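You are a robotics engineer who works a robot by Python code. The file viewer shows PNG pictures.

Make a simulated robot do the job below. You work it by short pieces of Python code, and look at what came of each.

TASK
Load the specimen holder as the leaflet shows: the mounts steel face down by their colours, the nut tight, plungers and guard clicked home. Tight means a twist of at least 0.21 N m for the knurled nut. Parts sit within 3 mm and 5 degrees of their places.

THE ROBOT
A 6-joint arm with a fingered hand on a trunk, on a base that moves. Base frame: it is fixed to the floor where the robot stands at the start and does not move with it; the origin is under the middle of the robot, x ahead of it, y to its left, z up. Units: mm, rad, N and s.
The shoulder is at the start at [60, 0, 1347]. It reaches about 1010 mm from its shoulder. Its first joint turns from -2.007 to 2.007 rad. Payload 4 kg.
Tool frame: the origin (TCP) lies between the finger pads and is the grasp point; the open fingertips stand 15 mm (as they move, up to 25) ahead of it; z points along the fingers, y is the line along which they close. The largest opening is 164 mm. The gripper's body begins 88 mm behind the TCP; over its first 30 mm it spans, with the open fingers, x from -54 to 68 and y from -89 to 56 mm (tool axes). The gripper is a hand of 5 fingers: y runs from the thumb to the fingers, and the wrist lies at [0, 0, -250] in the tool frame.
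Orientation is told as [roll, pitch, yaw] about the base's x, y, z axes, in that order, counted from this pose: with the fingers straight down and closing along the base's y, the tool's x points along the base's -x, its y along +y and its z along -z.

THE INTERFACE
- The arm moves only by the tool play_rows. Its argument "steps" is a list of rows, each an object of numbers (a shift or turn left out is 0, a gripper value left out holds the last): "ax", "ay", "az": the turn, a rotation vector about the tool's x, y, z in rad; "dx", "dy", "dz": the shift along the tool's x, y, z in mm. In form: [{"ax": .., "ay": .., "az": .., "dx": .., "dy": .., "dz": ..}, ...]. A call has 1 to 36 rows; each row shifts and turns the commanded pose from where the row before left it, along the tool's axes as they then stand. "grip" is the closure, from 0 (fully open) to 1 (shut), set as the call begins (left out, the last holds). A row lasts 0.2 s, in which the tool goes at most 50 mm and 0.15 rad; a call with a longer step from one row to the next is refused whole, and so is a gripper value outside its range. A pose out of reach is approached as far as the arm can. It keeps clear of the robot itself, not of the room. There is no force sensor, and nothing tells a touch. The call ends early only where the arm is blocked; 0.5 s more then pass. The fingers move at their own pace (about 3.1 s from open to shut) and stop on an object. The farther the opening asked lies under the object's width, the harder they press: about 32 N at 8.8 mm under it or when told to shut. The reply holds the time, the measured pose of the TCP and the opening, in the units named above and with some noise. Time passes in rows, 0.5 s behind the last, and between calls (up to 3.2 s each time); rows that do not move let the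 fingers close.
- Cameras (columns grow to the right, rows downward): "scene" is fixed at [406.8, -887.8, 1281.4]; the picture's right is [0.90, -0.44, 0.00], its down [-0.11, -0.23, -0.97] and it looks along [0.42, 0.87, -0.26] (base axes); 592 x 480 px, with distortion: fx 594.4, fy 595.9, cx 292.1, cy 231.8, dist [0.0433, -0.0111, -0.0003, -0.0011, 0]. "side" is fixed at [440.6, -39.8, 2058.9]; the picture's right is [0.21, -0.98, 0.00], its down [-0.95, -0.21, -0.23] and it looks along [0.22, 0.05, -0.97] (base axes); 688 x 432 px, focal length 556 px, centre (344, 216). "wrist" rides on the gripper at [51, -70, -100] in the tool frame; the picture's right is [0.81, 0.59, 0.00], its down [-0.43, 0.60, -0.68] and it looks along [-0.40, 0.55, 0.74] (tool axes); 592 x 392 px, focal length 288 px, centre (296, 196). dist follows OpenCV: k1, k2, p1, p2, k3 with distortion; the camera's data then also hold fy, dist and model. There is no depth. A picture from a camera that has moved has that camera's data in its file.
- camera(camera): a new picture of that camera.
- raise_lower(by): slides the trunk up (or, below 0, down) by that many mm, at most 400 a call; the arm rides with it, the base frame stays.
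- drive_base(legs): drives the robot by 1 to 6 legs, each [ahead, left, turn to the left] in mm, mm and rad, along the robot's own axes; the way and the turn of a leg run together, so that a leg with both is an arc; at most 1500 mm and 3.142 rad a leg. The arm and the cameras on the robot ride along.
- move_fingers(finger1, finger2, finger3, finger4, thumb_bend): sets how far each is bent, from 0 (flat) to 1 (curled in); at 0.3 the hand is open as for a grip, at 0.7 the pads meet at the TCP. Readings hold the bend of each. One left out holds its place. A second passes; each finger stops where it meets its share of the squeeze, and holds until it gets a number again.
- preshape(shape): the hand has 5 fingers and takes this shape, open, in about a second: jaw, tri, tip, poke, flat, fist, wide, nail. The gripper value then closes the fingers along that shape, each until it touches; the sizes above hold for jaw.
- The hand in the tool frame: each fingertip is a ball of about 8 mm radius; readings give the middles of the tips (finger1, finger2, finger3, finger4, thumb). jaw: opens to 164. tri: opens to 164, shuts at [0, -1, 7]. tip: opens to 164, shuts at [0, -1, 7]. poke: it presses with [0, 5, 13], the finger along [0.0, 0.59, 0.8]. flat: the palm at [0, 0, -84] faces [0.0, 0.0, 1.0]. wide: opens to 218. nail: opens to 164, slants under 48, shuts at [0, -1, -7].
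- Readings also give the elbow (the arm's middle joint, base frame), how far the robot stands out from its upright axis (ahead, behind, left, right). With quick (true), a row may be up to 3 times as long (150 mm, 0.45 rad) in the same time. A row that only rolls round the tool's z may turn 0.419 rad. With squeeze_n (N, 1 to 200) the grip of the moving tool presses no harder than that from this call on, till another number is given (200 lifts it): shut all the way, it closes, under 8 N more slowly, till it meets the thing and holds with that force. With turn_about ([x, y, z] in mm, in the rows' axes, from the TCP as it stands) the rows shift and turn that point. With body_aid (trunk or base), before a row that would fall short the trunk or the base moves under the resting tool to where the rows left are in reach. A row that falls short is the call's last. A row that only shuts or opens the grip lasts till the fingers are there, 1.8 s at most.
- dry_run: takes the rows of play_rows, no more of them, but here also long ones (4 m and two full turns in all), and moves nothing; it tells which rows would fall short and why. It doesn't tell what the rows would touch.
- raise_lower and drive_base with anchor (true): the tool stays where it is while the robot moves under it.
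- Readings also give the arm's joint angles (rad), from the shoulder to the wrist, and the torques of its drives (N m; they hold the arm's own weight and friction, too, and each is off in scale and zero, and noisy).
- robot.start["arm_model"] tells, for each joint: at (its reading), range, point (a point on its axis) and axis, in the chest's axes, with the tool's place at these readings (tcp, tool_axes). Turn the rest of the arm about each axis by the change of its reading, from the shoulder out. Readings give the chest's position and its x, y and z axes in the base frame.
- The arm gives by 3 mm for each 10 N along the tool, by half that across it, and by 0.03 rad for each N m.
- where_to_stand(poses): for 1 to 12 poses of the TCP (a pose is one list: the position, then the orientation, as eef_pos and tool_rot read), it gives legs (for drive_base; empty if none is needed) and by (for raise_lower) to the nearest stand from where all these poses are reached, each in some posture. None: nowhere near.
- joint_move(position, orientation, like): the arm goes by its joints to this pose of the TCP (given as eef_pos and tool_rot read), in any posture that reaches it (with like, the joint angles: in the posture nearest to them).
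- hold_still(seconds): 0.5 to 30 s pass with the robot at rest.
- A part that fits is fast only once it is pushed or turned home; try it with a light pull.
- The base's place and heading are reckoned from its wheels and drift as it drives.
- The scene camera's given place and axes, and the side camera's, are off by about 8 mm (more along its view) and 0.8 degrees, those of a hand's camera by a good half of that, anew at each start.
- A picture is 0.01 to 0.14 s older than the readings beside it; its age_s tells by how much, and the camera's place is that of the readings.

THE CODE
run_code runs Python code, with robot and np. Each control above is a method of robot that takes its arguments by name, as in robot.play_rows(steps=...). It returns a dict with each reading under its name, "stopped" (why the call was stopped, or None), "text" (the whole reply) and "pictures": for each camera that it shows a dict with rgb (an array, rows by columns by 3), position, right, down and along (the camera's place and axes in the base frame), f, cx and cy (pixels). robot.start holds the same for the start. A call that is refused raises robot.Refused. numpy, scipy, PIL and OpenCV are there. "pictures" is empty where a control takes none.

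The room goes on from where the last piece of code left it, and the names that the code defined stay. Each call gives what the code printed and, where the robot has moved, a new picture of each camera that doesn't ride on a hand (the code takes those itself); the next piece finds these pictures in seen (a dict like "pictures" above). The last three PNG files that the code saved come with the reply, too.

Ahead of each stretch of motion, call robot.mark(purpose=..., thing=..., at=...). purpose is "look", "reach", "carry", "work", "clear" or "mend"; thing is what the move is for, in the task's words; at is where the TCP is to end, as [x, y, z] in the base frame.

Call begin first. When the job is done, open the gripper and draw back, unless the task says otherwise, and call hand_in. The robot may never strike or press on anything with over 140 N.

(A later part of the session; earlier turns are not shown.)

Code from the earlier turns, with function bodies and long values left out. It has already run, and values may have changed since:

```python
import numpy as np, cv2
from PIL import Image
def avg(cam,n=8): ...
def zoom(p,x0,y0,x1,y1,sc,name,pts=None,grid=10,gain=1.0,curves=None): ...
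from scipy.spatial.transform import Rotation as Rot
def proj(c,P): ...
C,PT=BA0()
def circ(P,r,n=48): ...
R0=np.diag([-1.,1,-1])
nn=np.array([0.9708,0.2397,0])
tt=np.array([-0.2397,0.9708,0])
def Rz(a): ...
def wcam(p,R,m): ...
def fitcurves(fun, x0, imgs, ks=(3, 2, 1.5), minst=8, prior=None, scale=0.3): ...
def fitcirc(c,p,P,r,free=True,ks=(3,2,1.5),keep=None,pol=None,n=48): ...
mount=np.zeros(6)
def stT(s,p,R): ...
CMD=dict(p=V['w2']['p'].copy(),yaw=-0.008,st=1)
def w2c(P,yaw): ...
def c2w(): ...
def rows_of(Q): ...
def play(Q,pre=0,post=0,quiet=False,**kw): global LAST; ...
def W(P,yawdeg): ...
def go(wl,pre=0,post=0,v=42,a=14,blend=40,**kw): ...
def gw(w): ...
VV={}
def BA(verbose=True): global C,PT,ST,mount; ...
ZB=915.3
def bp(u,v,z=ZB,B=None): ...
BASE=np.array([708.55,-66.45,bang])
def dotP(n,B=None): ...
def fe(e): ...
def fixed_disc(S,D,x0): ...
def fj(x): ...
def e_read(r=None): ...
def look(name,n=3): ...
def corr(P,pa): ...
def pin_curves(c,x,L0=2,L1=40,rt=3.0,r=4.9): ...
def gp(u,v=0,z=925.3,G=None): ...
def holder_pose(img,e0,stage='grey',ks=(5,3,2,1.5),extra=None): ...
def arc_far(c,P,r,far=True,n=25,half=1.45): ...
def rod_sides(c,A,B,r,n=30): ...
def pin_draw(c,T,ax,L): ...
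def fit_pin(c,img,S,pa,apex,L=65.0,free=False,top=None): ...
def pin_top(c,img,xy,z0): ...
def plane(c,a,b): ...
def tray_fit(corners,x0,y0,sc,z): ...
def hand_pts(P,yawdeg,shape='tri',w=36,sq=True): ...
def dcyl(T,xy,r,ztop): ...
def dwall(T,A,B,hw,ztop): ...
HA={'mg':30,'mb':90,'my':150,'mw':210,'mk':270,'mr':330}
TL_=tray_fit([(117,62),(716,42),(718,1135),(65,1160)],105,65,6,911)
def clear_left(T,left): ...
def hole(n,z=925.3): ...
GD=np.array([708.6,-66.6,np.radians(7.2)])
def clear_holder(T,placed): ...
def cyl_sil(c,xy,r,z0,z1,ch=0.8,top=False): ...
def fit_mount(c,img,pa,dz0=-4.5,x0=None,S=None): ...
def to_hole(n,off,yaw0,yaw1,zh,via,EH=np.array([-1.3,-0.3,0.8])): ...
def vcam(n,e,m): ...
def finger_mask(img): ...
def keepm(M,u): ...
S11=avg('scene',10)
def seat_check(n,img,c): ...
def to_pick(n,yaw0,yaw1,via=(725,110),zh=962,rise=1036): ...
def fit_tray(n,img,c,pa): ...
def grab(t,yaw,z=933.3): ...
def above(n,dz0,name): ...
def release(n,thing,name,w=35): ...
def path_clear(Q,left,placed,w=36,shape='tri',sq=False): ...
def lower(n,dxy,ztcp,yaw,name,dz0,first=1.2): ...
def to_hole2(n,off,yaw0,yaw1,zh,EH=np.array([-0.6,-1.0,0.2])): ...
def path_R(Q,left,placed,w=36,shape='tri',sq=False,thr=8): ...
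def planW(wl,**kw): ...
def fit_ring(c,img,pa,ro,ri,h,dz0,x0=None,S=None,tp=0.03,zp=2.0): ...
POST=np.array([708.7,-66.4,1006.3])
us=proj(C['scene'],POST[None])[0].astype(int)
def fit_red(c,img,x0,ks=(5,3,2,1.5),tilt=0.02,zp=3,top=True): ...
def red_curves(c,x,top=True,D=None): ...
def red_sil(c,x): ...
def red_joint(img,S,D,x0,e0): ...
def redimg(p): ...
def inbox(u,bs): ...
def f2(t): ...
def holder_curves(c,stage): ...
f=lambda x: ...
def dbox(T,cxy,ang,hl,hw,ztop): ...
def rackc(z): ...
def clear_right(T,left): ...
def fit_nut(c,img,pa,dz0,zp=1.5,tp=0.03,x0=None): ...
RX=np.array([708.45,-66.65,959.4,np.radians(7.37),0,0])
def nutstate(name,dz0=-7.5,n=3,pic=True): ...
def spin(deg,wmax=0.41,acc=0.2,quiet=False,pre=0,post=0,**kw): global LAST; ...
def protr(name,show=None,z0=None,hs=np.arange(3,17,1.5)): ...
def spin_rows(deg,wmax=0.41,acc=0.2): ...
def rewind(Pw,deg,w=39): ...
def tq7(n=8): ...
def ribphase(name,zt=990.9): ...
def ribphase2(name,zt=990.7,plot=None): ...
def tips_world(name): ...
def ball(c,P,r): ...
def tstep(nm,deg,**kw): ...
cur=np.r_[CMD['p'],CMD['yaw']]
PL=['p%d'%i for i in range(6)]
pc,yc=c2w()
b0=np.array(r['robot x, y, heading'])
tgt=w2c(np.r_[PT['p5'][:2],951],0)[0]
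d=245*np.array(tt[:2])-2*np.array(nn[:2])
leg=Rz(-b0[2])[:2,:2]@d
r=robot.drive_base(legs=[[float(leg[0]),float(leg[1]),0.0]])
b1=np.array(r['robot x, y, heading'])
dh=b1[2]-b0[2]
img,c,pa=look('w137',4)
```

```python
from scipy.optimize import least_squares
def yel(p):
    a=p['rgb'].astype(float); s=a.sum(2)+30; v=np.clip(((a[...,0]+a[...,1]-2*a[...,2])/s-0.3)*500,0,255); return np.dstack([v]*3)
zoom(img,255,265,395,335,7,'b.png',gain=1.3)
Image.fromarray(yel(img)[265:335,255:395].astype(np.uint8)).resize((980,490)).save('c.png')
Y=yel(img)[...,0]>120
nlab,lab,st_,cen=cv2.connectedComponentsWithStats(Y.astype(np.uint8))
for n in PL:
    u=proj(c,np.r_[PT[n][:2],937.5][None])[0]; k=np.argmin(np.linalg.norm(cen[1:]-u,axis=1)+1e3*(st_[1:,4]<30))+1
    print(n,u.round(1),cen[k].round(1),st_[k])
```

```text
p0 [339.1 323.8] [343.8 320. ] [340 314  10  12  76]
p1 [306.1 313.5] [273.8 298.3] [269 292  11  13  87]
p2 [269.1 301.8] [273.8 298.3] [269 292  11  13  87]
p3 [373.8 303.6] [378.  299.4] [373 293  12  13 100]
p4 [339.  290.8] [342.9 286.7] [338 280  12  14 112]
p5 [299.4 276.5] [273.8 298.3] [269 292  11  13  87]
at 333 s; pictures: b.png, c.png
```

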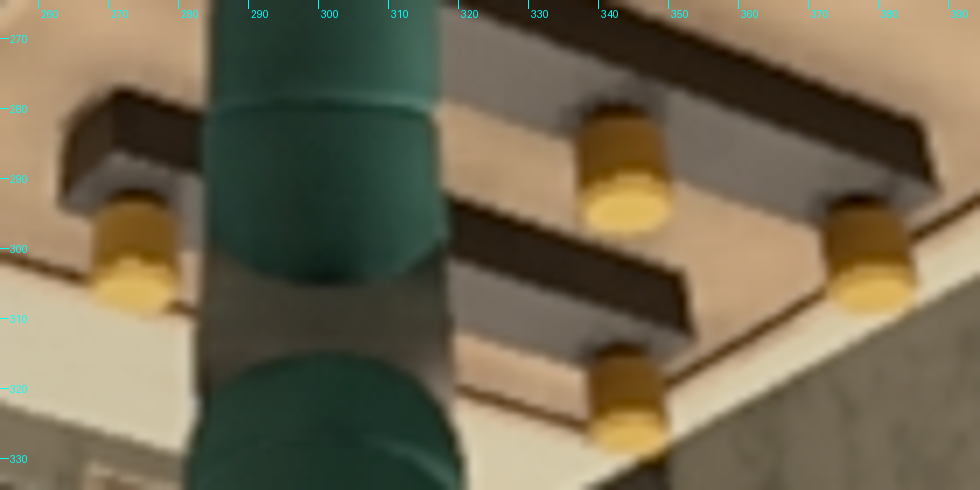

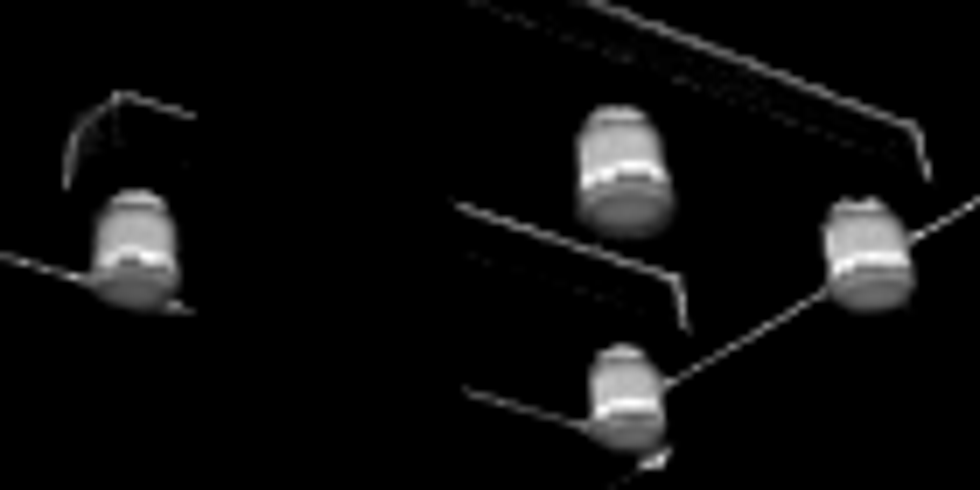

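```python
LFN=np.array([0.955,0.295]); LFT=np.array([-0.295,0.955])
def dleaf(T):
    n=T[:,:2]@LFN; t=T[:,:2]@LFT; z=T[:,2]
    dn=((887+(z-910)*0.5636)-n)*0.871   # in front of the board
    d=np.c_[dn,np.maximum(t-14,-403-t),z-1170,n-1120]
    return (np.linalg.norm(np.clip(d,0,None),axis=1)+np.minimum(d.max(1),0)-T[:,3]).min()
def path_L(Q,left,w=26,sq=False,extra=None,thr=12):
    for q in Q:
        p,R=stT(ST[CMD['st']],q[:3],Rz(q[3])@R0); yw=np.degrees(q[3]+ST[CMD['st']][3]); T=hand_pts(p,yw,'tri',w,sq)
        if extra is not None: T=np.r_[T,[[*p[:2],p[2]-k,6] for k in (25,32,39)]]
        a=clear_left(T,left); b=clear_top(T); l=dleaf(T)
        if a[0]<thr or b or l<25: print(p.round(0),round(yw),(round(float(a[0]),1),a[1]),b,'leaf',round(float(l)))
PLACED=[]
def phole(n,z=959.3): a=np.radians(HA[n])+RX[3]; return np.array([RX[0]+50*np.cos(a),RX[1]+50*np.sin(a),z])
def clear_top(T,thr=8):
    d={n:dcyl(T,phole(n),8.4,975) for n in PLACED}; d['post']=dcyl(T,POST,4,1006.3); d['nut']=dcyl(T,POST,16.5,991)
    d['pinN']=dcyl(T,gp(-61),5,969.3); d['pinF']=dcyl(T,gp(61),5,969.3); d['plate']=dcyl(T,POST,73,959.3)
    return {k:round(float(v),1) for k,v in d.items() if v<thr}
S=avg('scene',16); D=avg('side',12)
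f=lambda y:[(0,u,None,None) for u in red_curves(C['scene'],y)[2:8]+red_sil(C['scene'],y)]+[(1,u,None,None) for u in red_curves(C['side'],y)[:1]+red_curves(C['side'],y)[2:8]]
y,inf=fitcurves(f,RX,[S,D],ks=(2,1.5,1.5),minst=6,prior=lambda y:np.r_[y[4:6]/0.005]); print('red plate',y[:3].round(2),np.degrees(y[3]).round(2),y[4:].round(3),inf['med'])
RX=np.array([y[0]+0.2,y[1]+0.2,y[2]-0.45,y[3],0,0])
t=PT['p5'][:2]+[0.5,-1]
Q=planW([[t[0]-8,t[1]-10,1020,17],[t[0],t[1],978,18]],v=42,a=9,blend=[35],wmax=0.14)
path_L(Q,PL,38)
r=play(Q,grip=gw(27))
img,c,pa=look('w138',5)
for n in PL:
    P,rr,inf,u=fitcirc(c,img,np.r_[PT[n][:2],944.8],7.7,ks=(8,5,3,2)); print(n,(P-PT[n]).round(2),round(rr,2),inf['med'],u.round(0))
zoom(img,0,0,592,392,1.6,'a.png',grid=50,curves=[proj(c,circ(PT[n],8,24)) for n in PL])
zoom(img,260,100,340,180,10,'b.png',gain=1.4,curves=[proj(c,circ(PT['p5'],8,24))])
```

```text
red plate [708.34 -66.95 959.37] 4.05 [-0.002 -0.001] 0.11
[ 777.  327. 1024.] 14 (58.4, 'p5') {} leaf 16
t 335.7 rows 11 cmd(w) [807.3 362.1 978. ] 18.0 read-cmd [ 2.  -0.2 -1.8] [-0.003 -0.001] -0.015 w 26.2 tq [0.35, -24.3, 0.63, -7.33, -0.11, -0.2, 0.2]
p0 [ 4.89 -8.42 -0.17] 15.55 0.26 [300. 291.]
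p1 [-3.41  1.44 -0.16] 8.05 0.07 [268. 259.]
p2 [17.69 -5.9  -0.13] 26.57 0.4 [172. 208.]
p3 [ 4.98 -5.29 -0.16] 4.52 0.59 [387. 264.]
p4 [-3.04 -3.2  -0.15] 5.94 0.57 [364. 215.]
p5 [-2.14 -0.62 -0.14] 9.29 0.09 [311. 148.]
at 336 s; pictures: scene, side, a.png, b.png
```

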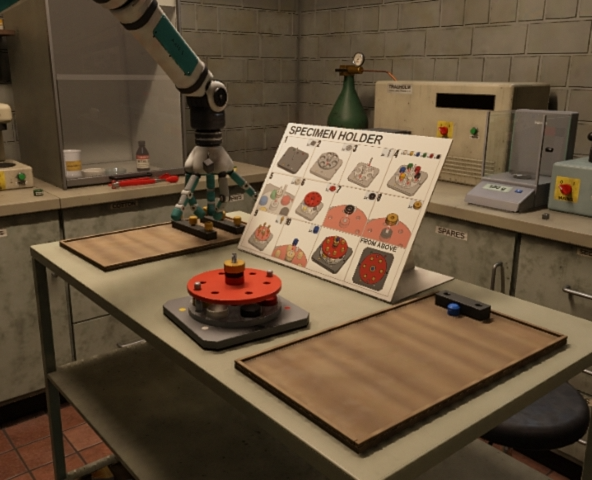

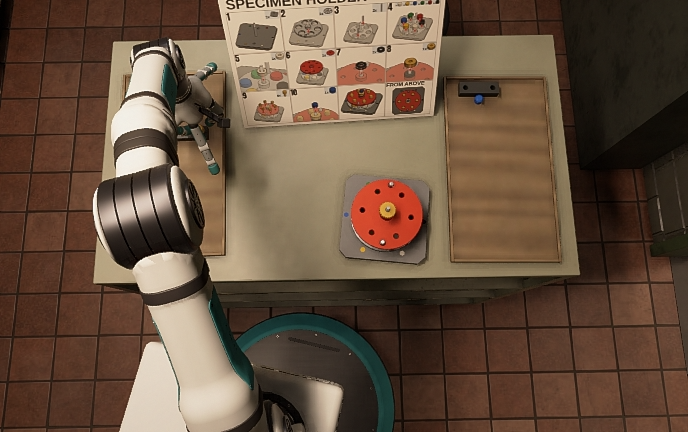

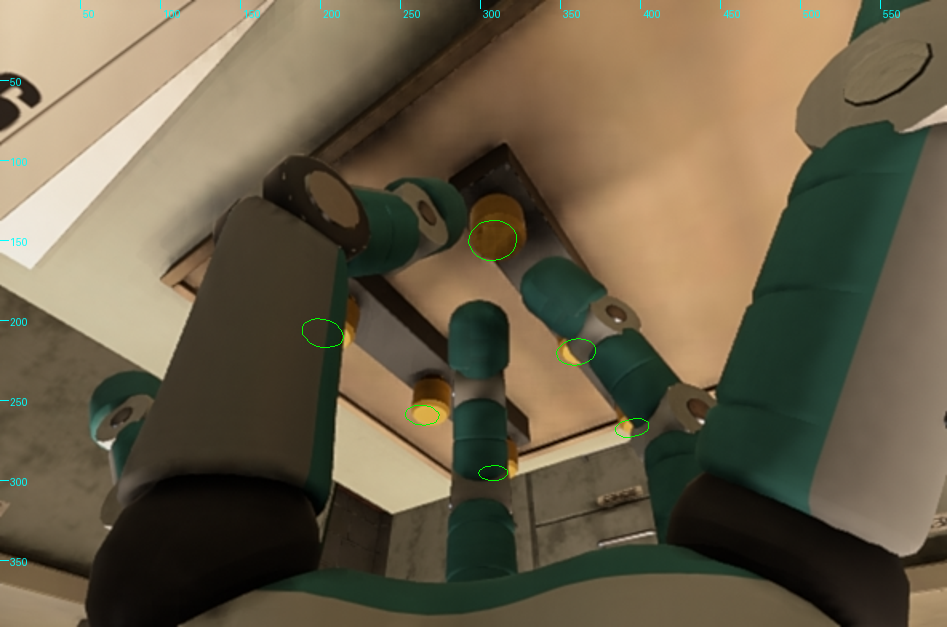

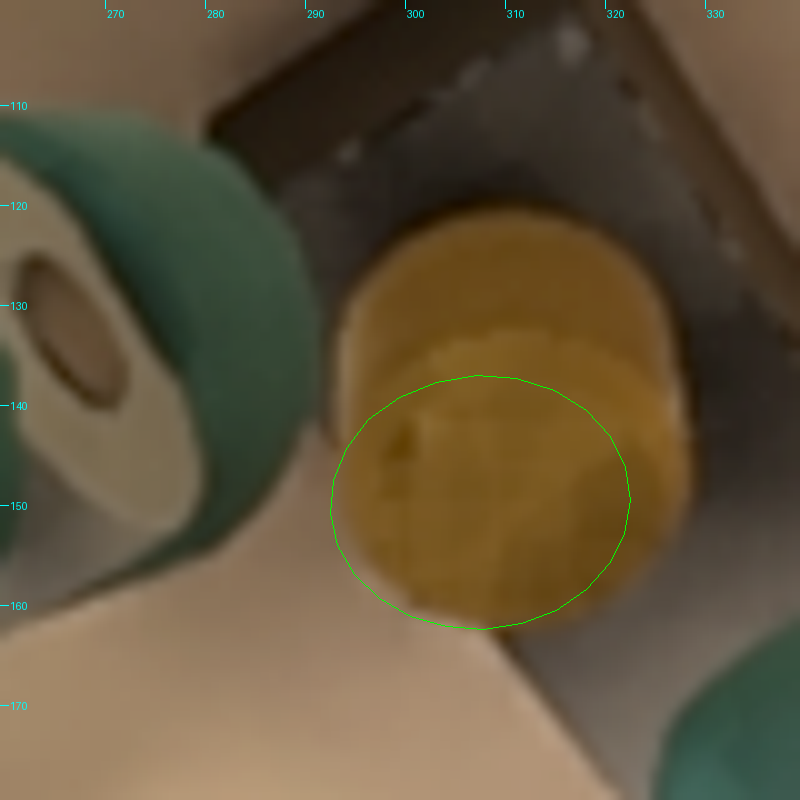

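```python
import inspect
S=avg('scene',12); D=avg('side',12)
print(us)
zoom(S,170,235,300,330,8,'s1.png',gain=1.3)
u=proj(C['side'],POST[None])[0]; print(u)
zoom(D,int(u[0])-60,int(u[1])-60,int(u[0])+60,int(u[1])+60,8,'d1.png',gain=1.3)
Image.fromarray(img['rgb']).resize((1184,784),Image.BICUBIC).save('w.png')
```

```text
[233 252]
[387.88340398 207.3993404 ]
at 336 s; pictures: s1.png, d1.png, w.png
```

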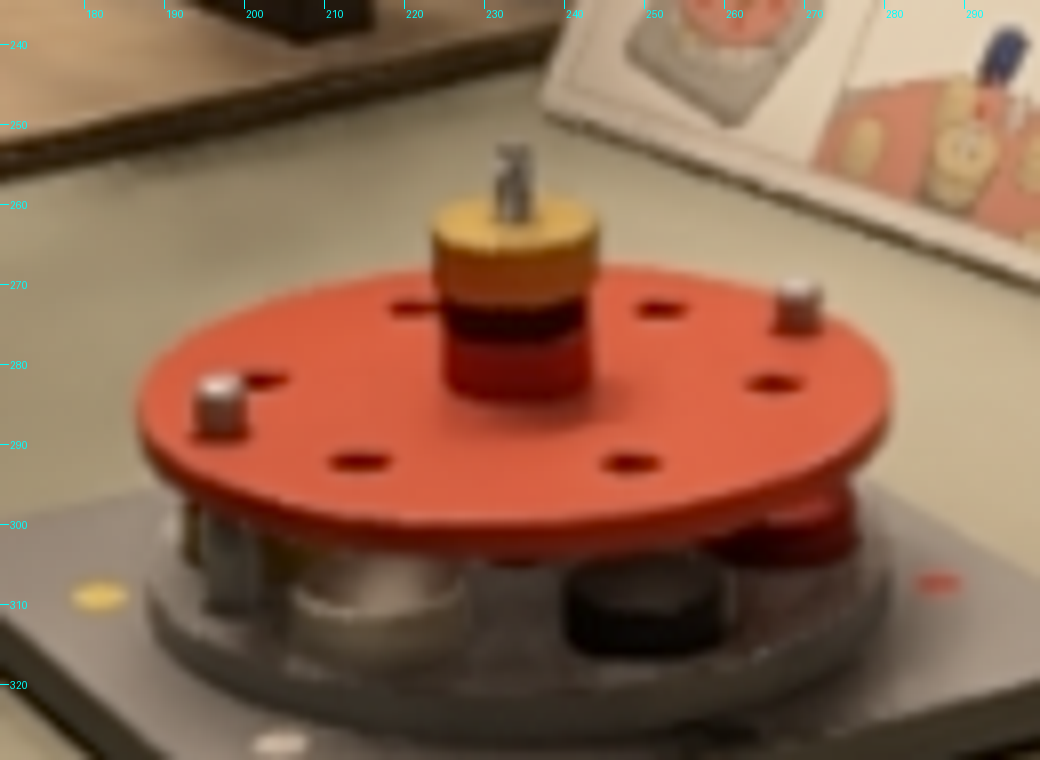

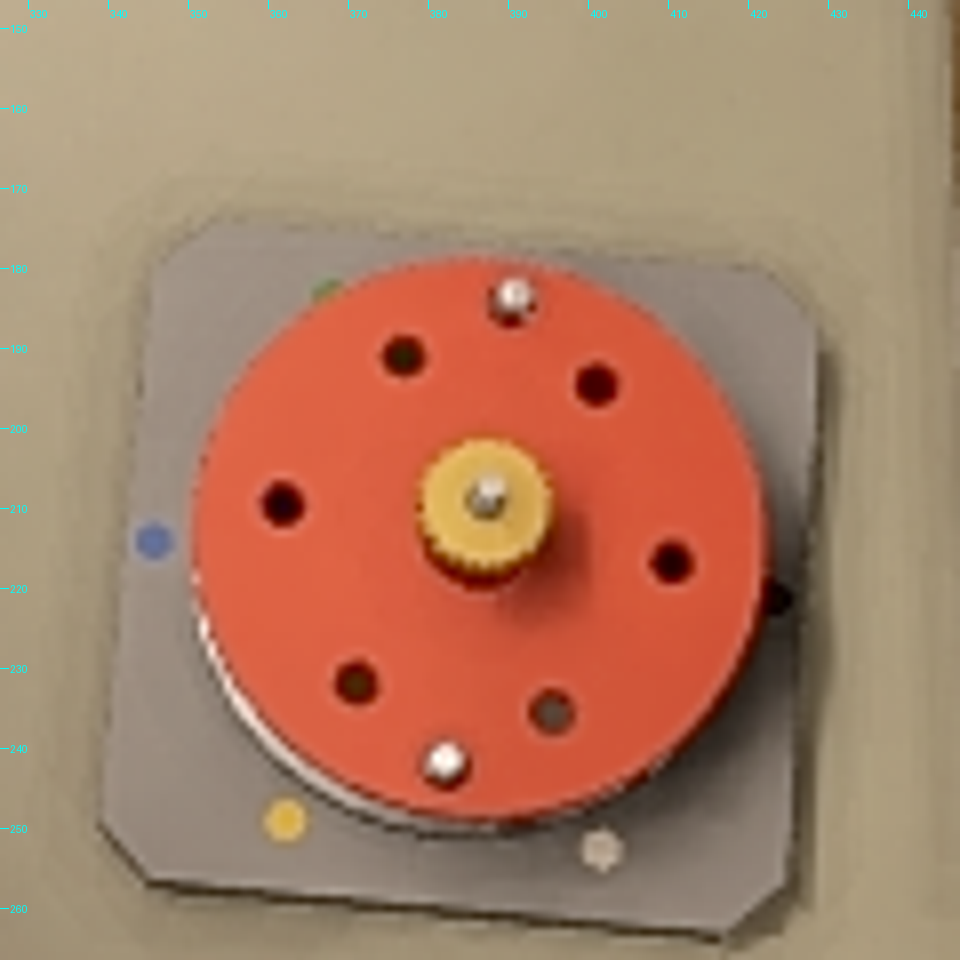

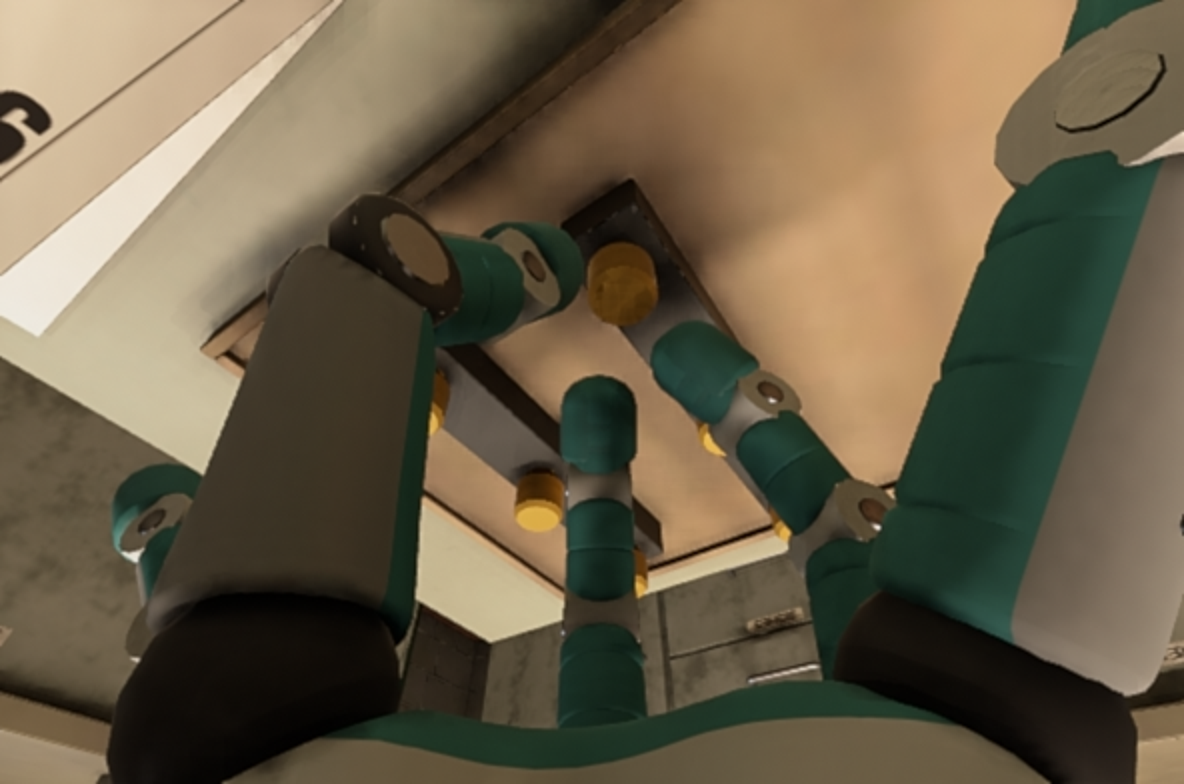

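```python
ims=[]
for k in ['S9','S10','S11','S12','S']:
    a=globals()[k]['rgb'][265:330,175:295].astype(float); a=255*(a/255)**(1/1.5)
    ims.append(np.array(Image.fromarray(a.astype(np.uint8)).resize((720,390),Image.BICUBIC)))
ims.append(np.zeros_like(ims[0]))
Image.fromarray(np.vstack([np.hstack(ims[0:2]),np.hstack(ims[2:4]),np.hstack(ims[4:6])])).save('cmp.png')
```

```text
at 336 s; pictures: cmp.png
```

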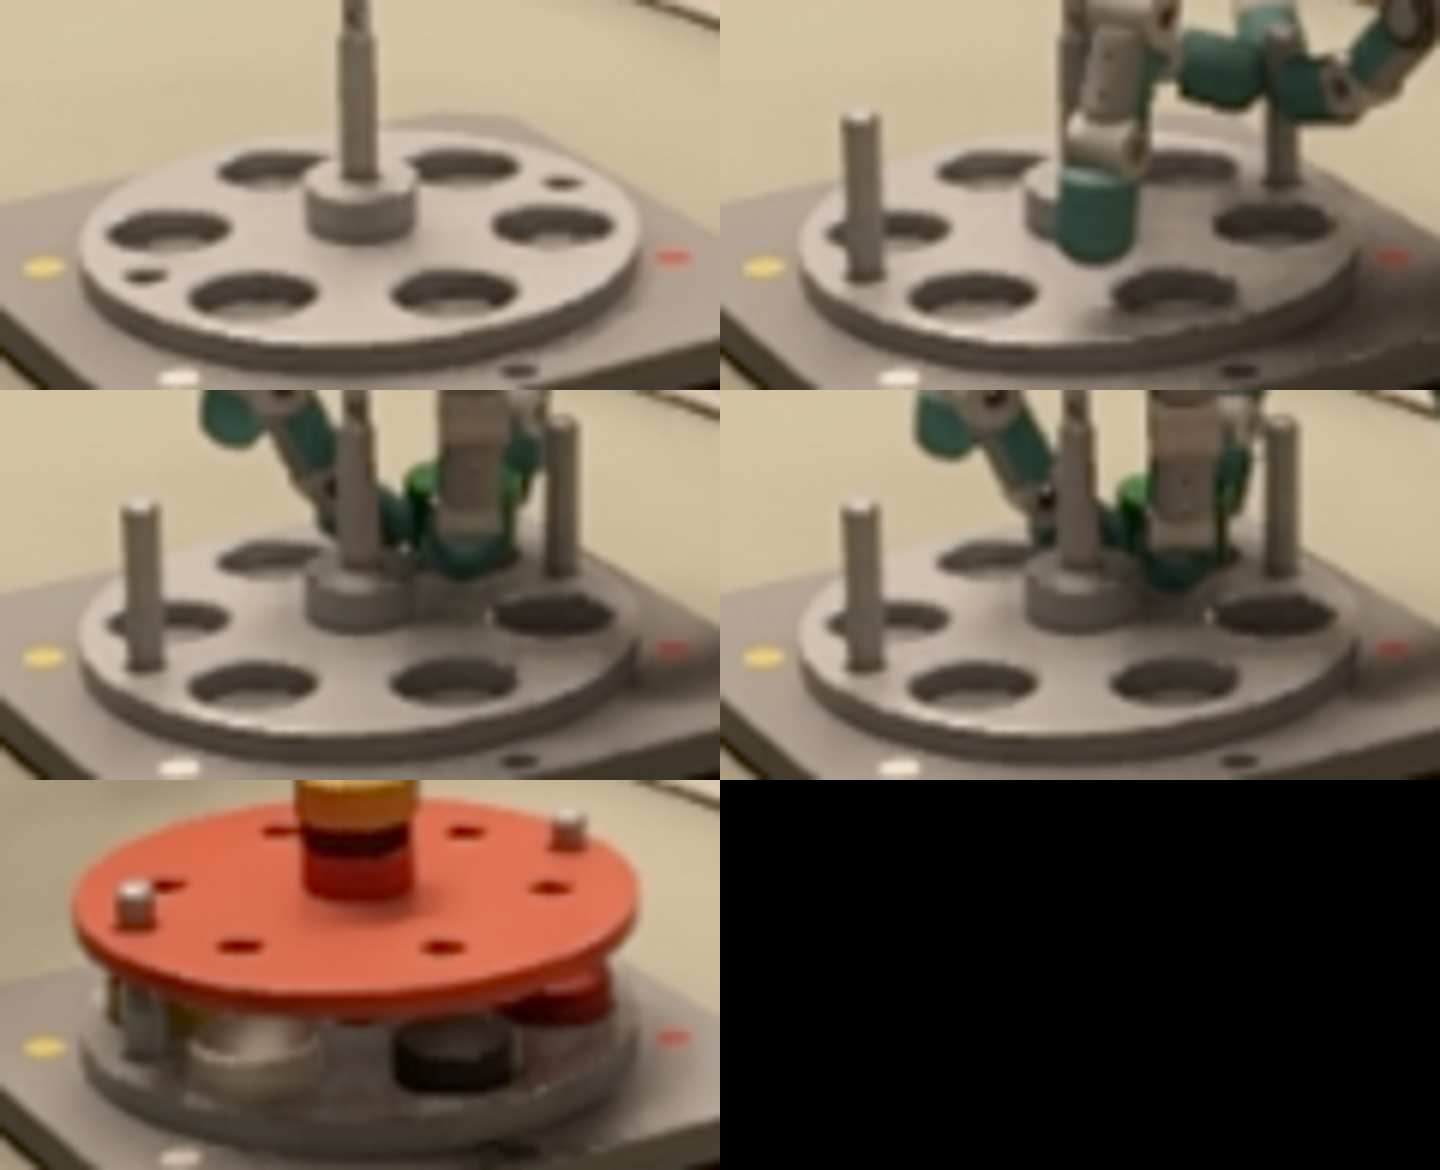

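```python
S=avg('scene',24); D=avg('side',24)
print(ZB,BASE,GD)
a=np.hstack([S11['rgb'][275:320,185:215],S['rgb'][275:320,185:215],S11['rgb'][260:305,255:285],S['rgb'][260:305,255:285]]).astype(float)
Image.fromarray((255*(a/255)**(1/1.6)).astype(np.uint8)).resize((120*12,45*12),Image.BICUBIC).save('pins.png')
```

```text
915.3 [ 7.08550000e+02 -6.64500000e+01  1.28562575e-01] [ 7.08600000e+02 -6.66000000e+01  1.25663706e-01]
at 336 s; pictures: pins.png
```

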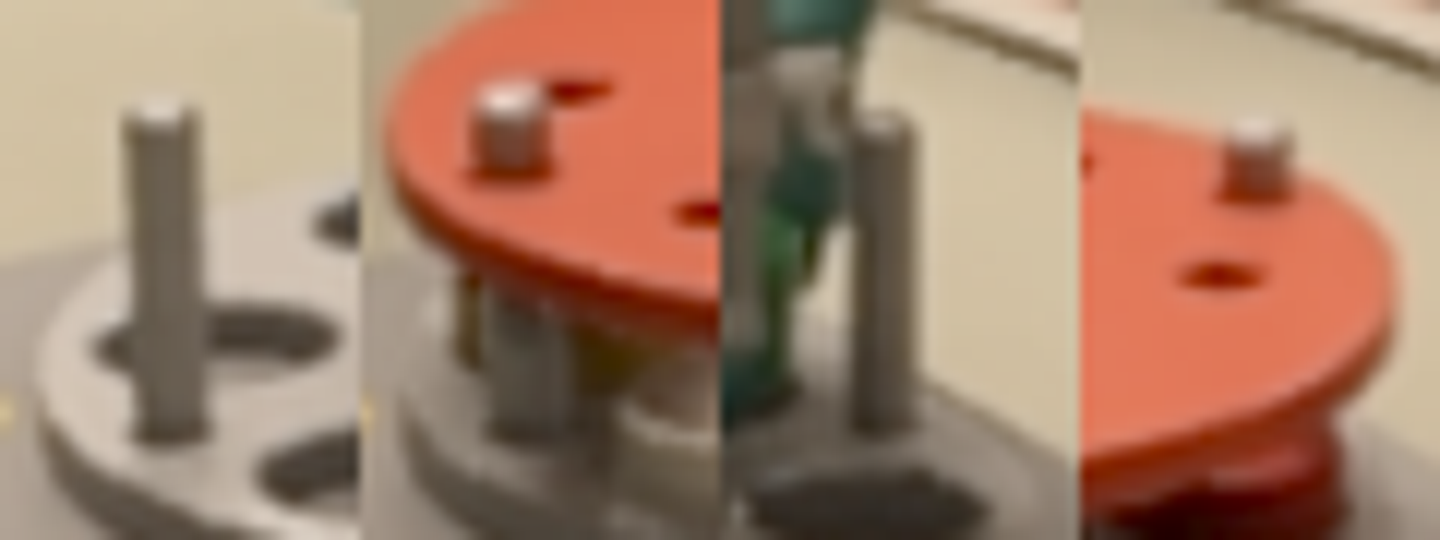

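```python
img,c,pa=look('w139',6)
def fit_head(c,img,P,r=9.2,h=15.0,freez=False,ks=(4,2.5,1.5),ch=1.2,freer=False):
    f=lambda x:[(0,u,None,None) for u in cyl_sil(c,x[:2],x[3],x[2]-h,x[2],ch=ch)]
    x0=np.r_[P[:3],r]
    x,inf=fitcurves(f,x0,[img],ks=ks,minst=6,prior=lambda y:np.r_[(y[2]-P[2])/(3 if freez else 0.05),(y[3]-r)/(1 if freer else 0.03)])
    return x,inf,[q[1] for q in f(x)]
x,inf,cv=fit_head(c,img,np.r_[PT['p5'][:2]+[-2.1,-0.6],944.8],freer=True)
print(x.round(2),inf['med'],'pa',pa.round(2),'rel',(x[:3]-pa).round(2))
zoom(img,260,90,380,200,8,'a.png',curves=cv,gain=1.6)
zoom(img,260,90,380,200,8,'b.png',gain=1.6)
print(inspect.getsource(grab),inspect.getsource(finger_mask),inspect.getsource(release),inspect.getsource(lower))
```

```text
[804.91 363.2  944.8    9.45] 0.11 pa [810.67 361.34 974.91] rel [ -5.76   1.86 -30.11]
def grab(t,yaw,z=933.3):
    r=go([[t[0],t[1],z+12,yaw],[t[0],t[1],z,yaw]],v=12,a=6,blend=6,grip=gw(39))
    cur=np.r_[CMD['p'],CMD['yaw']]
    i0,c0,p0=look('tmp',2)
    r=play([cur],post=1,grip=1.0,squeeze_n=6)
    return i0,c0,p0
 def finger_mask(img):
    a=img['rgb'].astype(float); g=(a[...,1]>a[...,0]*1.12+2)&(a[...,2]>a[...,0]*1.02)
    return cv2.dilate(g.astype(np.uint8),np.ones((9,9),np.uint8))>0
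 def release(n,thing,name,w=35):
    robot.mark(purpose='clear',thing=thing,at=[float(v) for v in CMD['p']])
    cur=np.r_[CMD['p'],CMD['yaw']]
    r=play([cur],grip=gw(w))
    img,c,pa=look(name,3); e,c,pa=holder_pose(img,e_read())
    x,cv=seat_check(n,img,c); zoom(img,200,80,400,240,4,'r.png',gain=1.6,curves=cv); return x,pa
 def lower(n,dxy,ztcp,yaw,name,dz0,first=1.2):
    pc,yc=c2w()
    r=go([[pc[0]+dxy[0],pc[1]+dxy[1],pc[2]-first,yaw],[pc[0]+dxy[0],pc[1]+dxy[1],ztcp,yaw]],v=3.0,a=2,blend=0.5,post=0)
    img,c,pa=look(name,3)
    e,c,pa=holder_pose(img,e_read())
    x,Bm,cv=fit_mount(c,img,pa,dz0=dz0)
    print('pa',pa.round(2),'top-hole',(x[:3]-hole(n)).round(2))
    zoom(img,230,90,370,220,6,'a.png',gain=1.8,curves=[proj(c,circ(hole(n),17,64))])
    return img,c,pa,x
at 336 s; pictures: a.png, b.png
```

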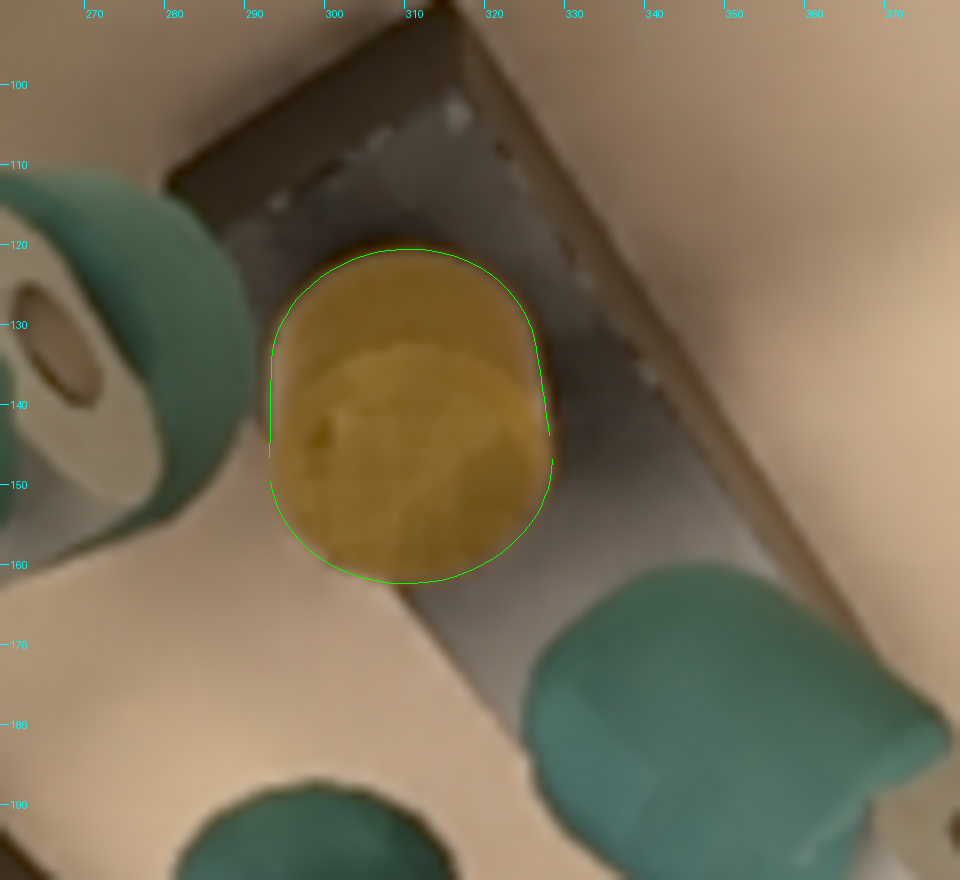

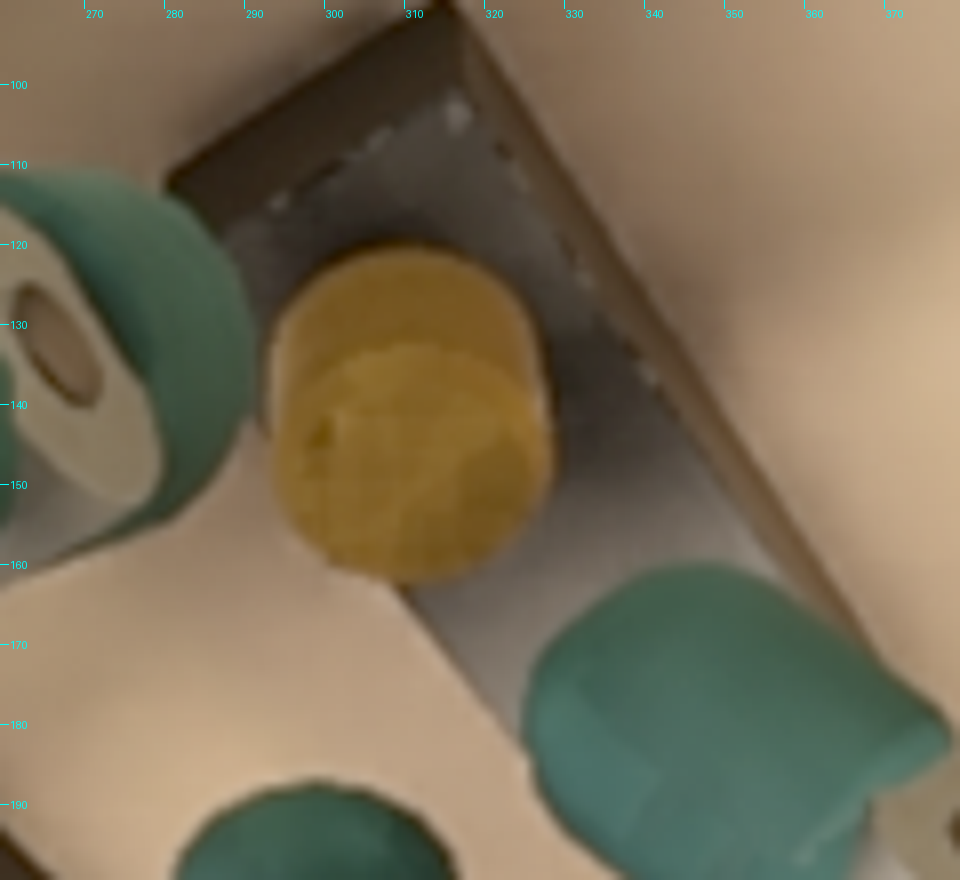

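```python
pc,yc=c2w(); tgt=pc+(x[:3]-pa)+[0.3,0,7.2]
robot.mark(purpose='reach',thing='brass plunger',at=[float(v) for v in tgt])
r=go([[tgt[0],tgt[1],tgt[2]+15,18],[tgt[0],tgt[1],tgt[2],18]],v=10,a=5,blend=5,grip=gw(30))
img,c,pa=look('w140',4)
x,inf,cv=fit_head(c,img,x[:3],r=9.4,freez=True)
print(x.round(2),inf['med'],'pa',pa.round(2),'rel',(x[:3]-pa).round(2))
zoom(img,230,90,390,250,6,'a.png',curves=cv,gain=1.6)
```

```text
t 337.0 rows 5 cmd(w) [801.8 363.9 955.1] 18.0 read-cmd [0.2 0.5 0.2] [-0.005  0.001] -0.01 w 29.6 tq [0.29, -24.06, 0.45, -6.95, -0.12, -0.17, 0.21]
[803.71 362.47 946.75   9.4 ] 0.2 pa [803.37 363.93 954.  ] rel [ 0.34 -1.45 -7.25]
at 337 s; pictures: scene, side, a.png
```

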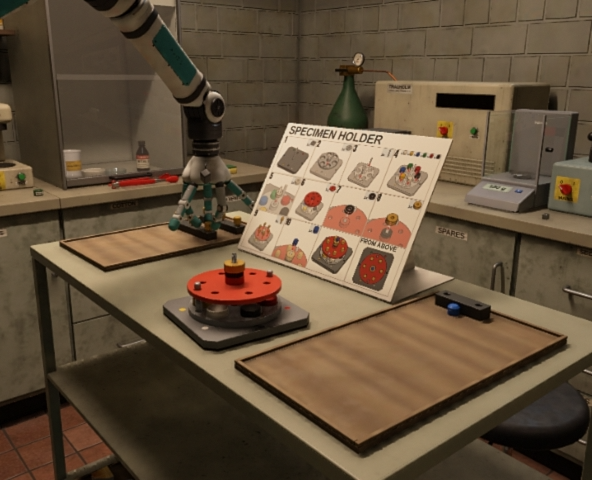

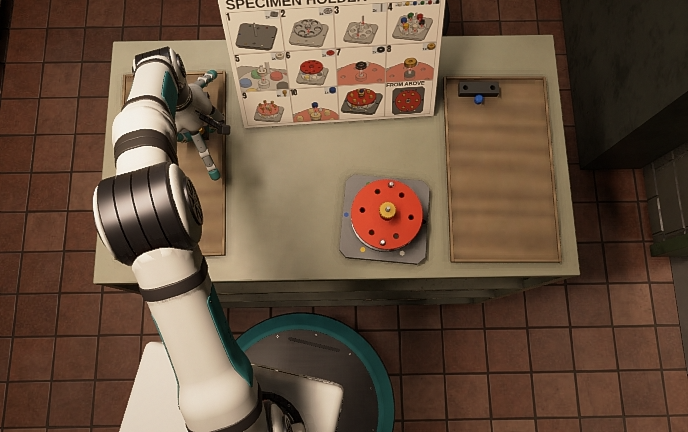

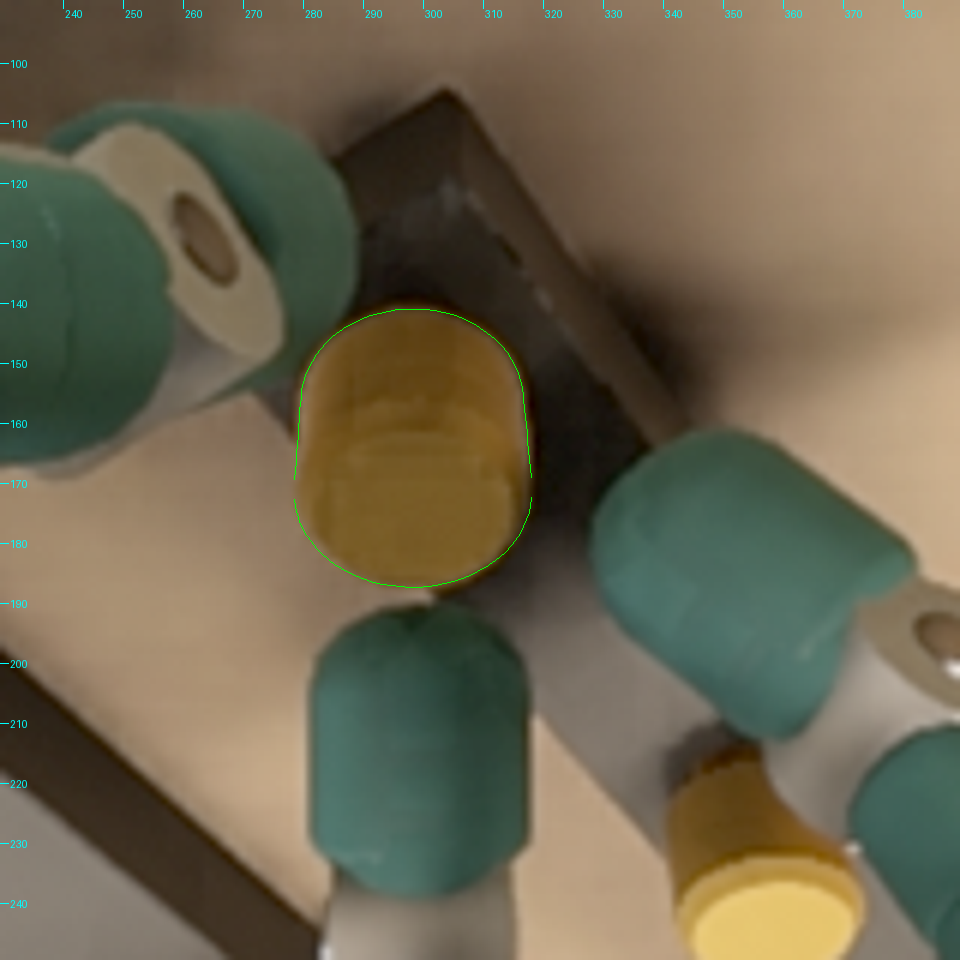

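```python
def camV(name):
    V=VV[name]; pc,yc=V['w']; e=V['e']; return wcam(pc+e[:3],Rot.from_rotvec(e[3:6]).as_matrix()@Rz(yc)@R0,mount)
print(VV['w139'].keys())
for z in [943,944.8,946.5,948]:
    out=[]
    for nm in ['w139','w140']:
        cc=camV(nm); im=VV[nm].get('img',VV[nm].get('p'))
        P0=np.array([804.9,363.2,944.8]); P0=cc['t']+(P0-cc['t'])*(z-cc['t'][2])/(944.8-cc['t'][2])
        xx,inf,cv=fit_head(cc,im,P0,r=9.4,freer=True); out.append((xx.round(2),inf['med']))
    print(z,out)
S=avg('scene',16); uu=proj(C['scene'],np.array([[804,363,940.]]))[0]; print(uu)
zoom(S,int(uu[0])-35,int(uu[1])-25,int(uu[0])+35,int(uu[1])+20,14,'s.png',gain=1.6,curves=cyl_sil(C['scene'],PT['p5'][:2],9.4,929.8,944.8))
```

```text
dict_keys(['p', 'R', 'st', 'img', 'r', 'e', 'w'])
943 [(array([805.16, 364.28, 943.  ,   9.59]), 0.1), (array([804.52, 365.05, 943.  ,   9.75]), 0.21)]
944.8 [(array([804.91, 363.2 , 944.8 ,   9.45]), 0.11), (array([804.14, 363.83, 944.8 ,   9.59]), 0.2)]
946.5 [(array([804.68, 362.17, 946.5 ,   9.31]), 0.12), (array([803.77, 362.65, 946.5 ,   9.43]), 0.19)]
948 [(array([804.47, 361.26, 948.  ,   9.19]), 0.13), (array([803.44, 361.6 , 948.  ,   9.28]), 0.2)]
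[207.08932187 224.18133652]
at 337 s; pictures: s.png
```

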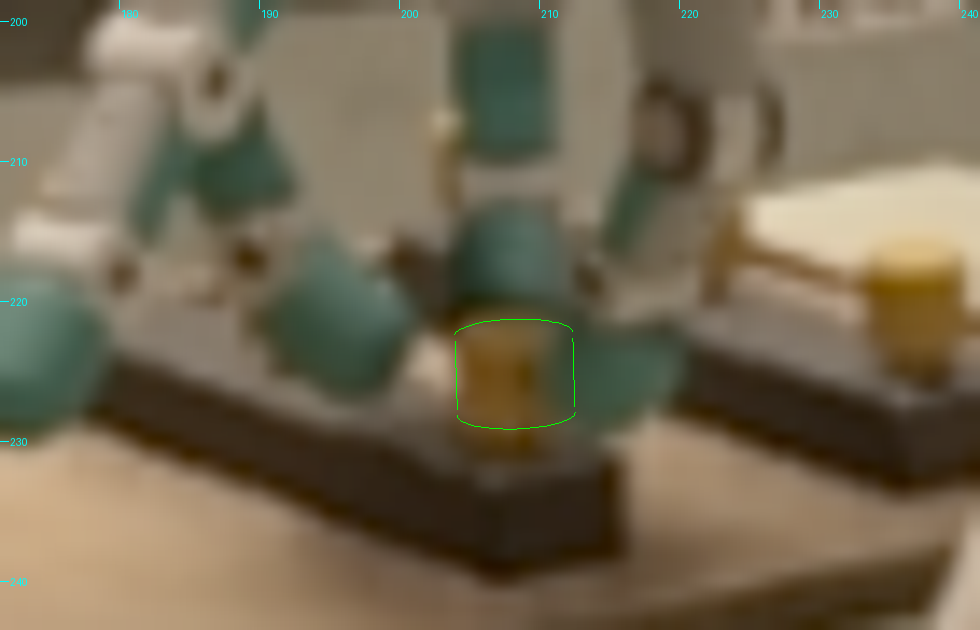

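```python
pc,yc=c2w()
r=play([W(pc+[0.6,0,-2.0],18)],post=2,grip=1.0,squeeze_n=7)
print(r['fingertips'])
img,c,pa=look('w141',4)
x,inf,cv=fit_head(c,img,np.array([804.3,363.8,945]),r=9.5,freez=True)
print(x.round(2),inf['med'],'pa',pa.round(2),'rel',(x[:3]-pa).round(2))
zoom(img,230,90,390,250,6,'a.png',curves=cv,gain=1.6)
```

```text
t 338.0 rows 3 cmd(w) [802.4 363.9 953.1] 18.0 read-cmd [-1.1 -0.7 -0.9] [-0.003  0.   ] -0.01 w 10.4 tq [0.36, -22.99, 0.57, -6.6, -0.12, -0.01, 0.17]
[[112.6, -37.9, -11.6], [9.7, 12.1, 7.8], [-9.4, 12.9, 8.7], [-112.6, -38.0, -11.6], [0.2, -16.0, 7.7]]
[802.88 361.32 946.     9.5 ] 0.2 pa [802.67 362.73 950.9 ] rel [ 0.21 -1.4  -4.9 ]
at 338 s; pictures: scene, side, a.png
```

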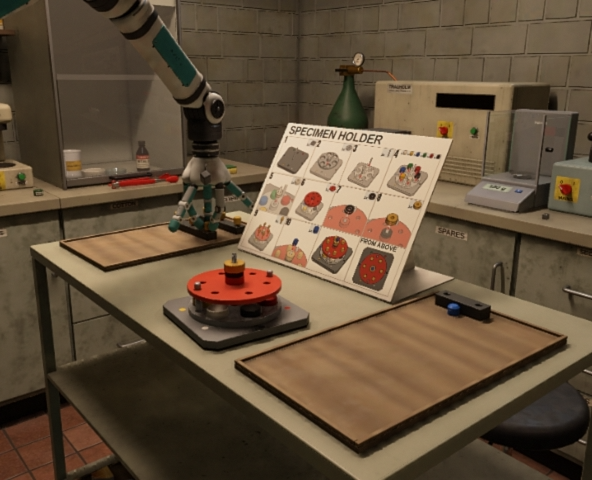

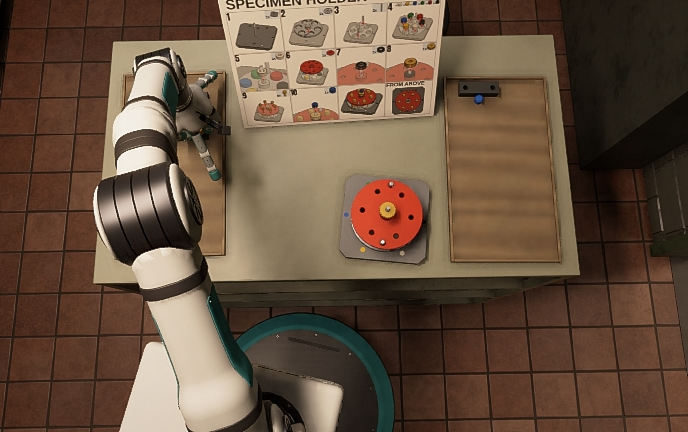

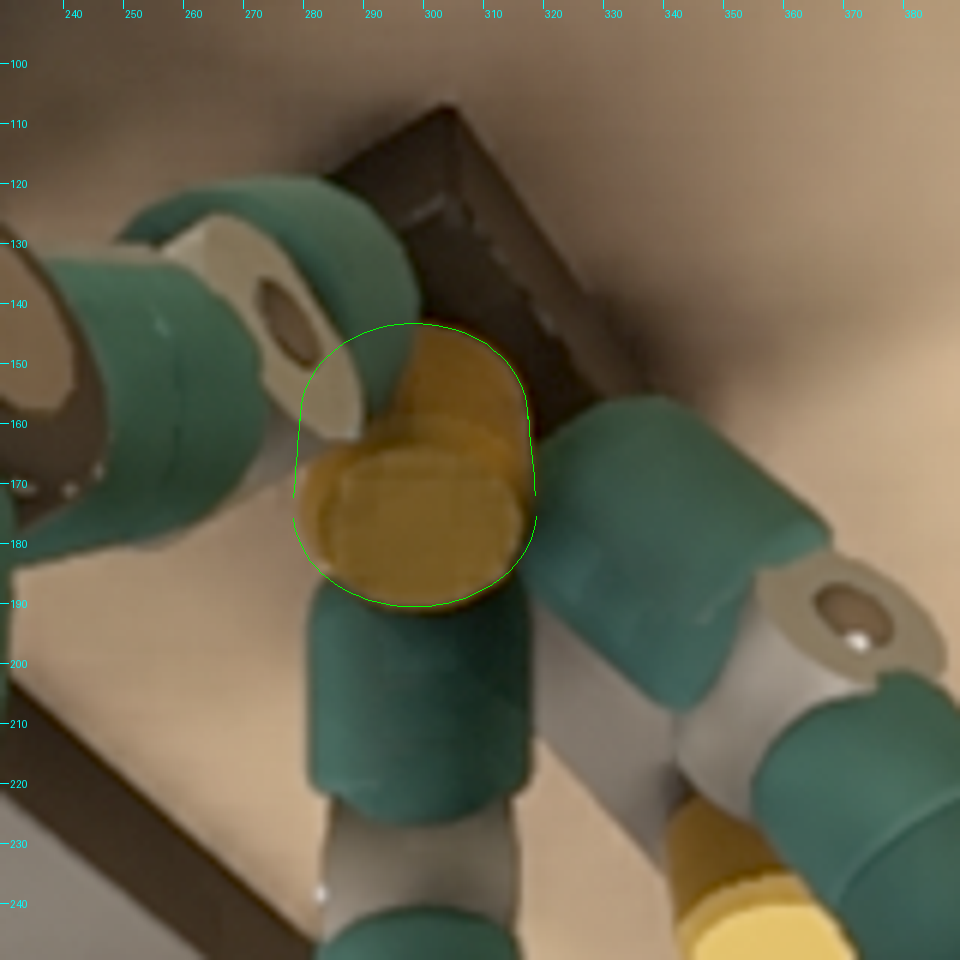

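```python
def ppin(sg): return np.array([RX[0]+sg*61*np.cos(RX[3]),RX[1]+sg*61*np.sin(RX[3]),969.3])
def clear_top(T,thr=8):
    d={n:dcyl(T,phole(n),9.6,975) for n in PLACED}; d['post']=dcyl(T,POST,4,1006.3); d['nut']=dcyl(T,POST,16.5,991)
    d['pinN']=dcyl(T,ppin(-1),5,969.3); d['pinF']=dcyl(T,ppin(1),5,969.3); d['plate']=dcyl(T,POST,73,959.3)
    return {k:round(float(v),1) for k,v in d.items() if v<thr}
H=phole('mr'); print(H)
for yw in [40,50,55,60,64]:
    print(yw,[clear_top(hand_pts([H[0],H[1],z],yw,'tri',w,True),6) for z,w in [(981,12),(981,28),(995,0)]])
pc,yc=c2w()
wl=[[pc[0],pc[1],1000,18],[746,293,1040,22],[H[0],H[1]+25,1042,58],[H[0],H[1],1010,58]]
Q=planW(wl,v=45,a=12,blend=[18,60,22]); print(len(Q))
path_L(Q,PL[:5],w=12,sq=True,extra=1)
print(robot.dry_run(steps=rows_of(Q))['text'])
```

```text
[753.50090531 -88.63460069 959.3       ]
40 [{'post': -2.1, 'nut': -8.6, 'pinF': 3.5, 'plate': -0.1}, {'post': -3.5, 'nut': -12.9, 'pinF': 2.4, 'plate': -0.1}, {'post': 5.5, 'nut': 0.7}]
50 [{'post': 5.1, 'nut': -4.8, 'plate': -0.1}, {'post': 4.8, 'nut': -7.2, 'plate': -0.1}, {'nut': 2.9}]
55 [{'nut': -2.1, 'plate': -0.1}, {'nut': -3.6, 'plate': -0.1}, {'nut': 4.3}]
60 [{'nut': 0.9, 'plate': -0.1}, {'nut': 0.0, 'plate': -0.1}, {'nut': 6.0}]
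64 [{'nut': 2.8, 'plate': -0.1}, {'nut': 2.3, 'plate': -0.1}, {}]
16
[802. 364. 961.] 18 (-10.0, 'rackB') {} leaf 51
[802. 364. 980.] 18 (9.3, 'rackB') {} leaf 51
[ 754.  -89. 1010.] 58 (328.6, 'wall1') {'plate': 5.7} leaf 117
every row is in reach
fingertips at the last pose, as now bent (base frame): [[721.0, -205.0, 1021.0], [736.0, -92.0, 1001.0], [745.0, -75.0, 1001.0], [843.0, -15.0, 1020.0], [764.0, -99.0, 1001.0]]
at 338 s; pictures: scene, side
```

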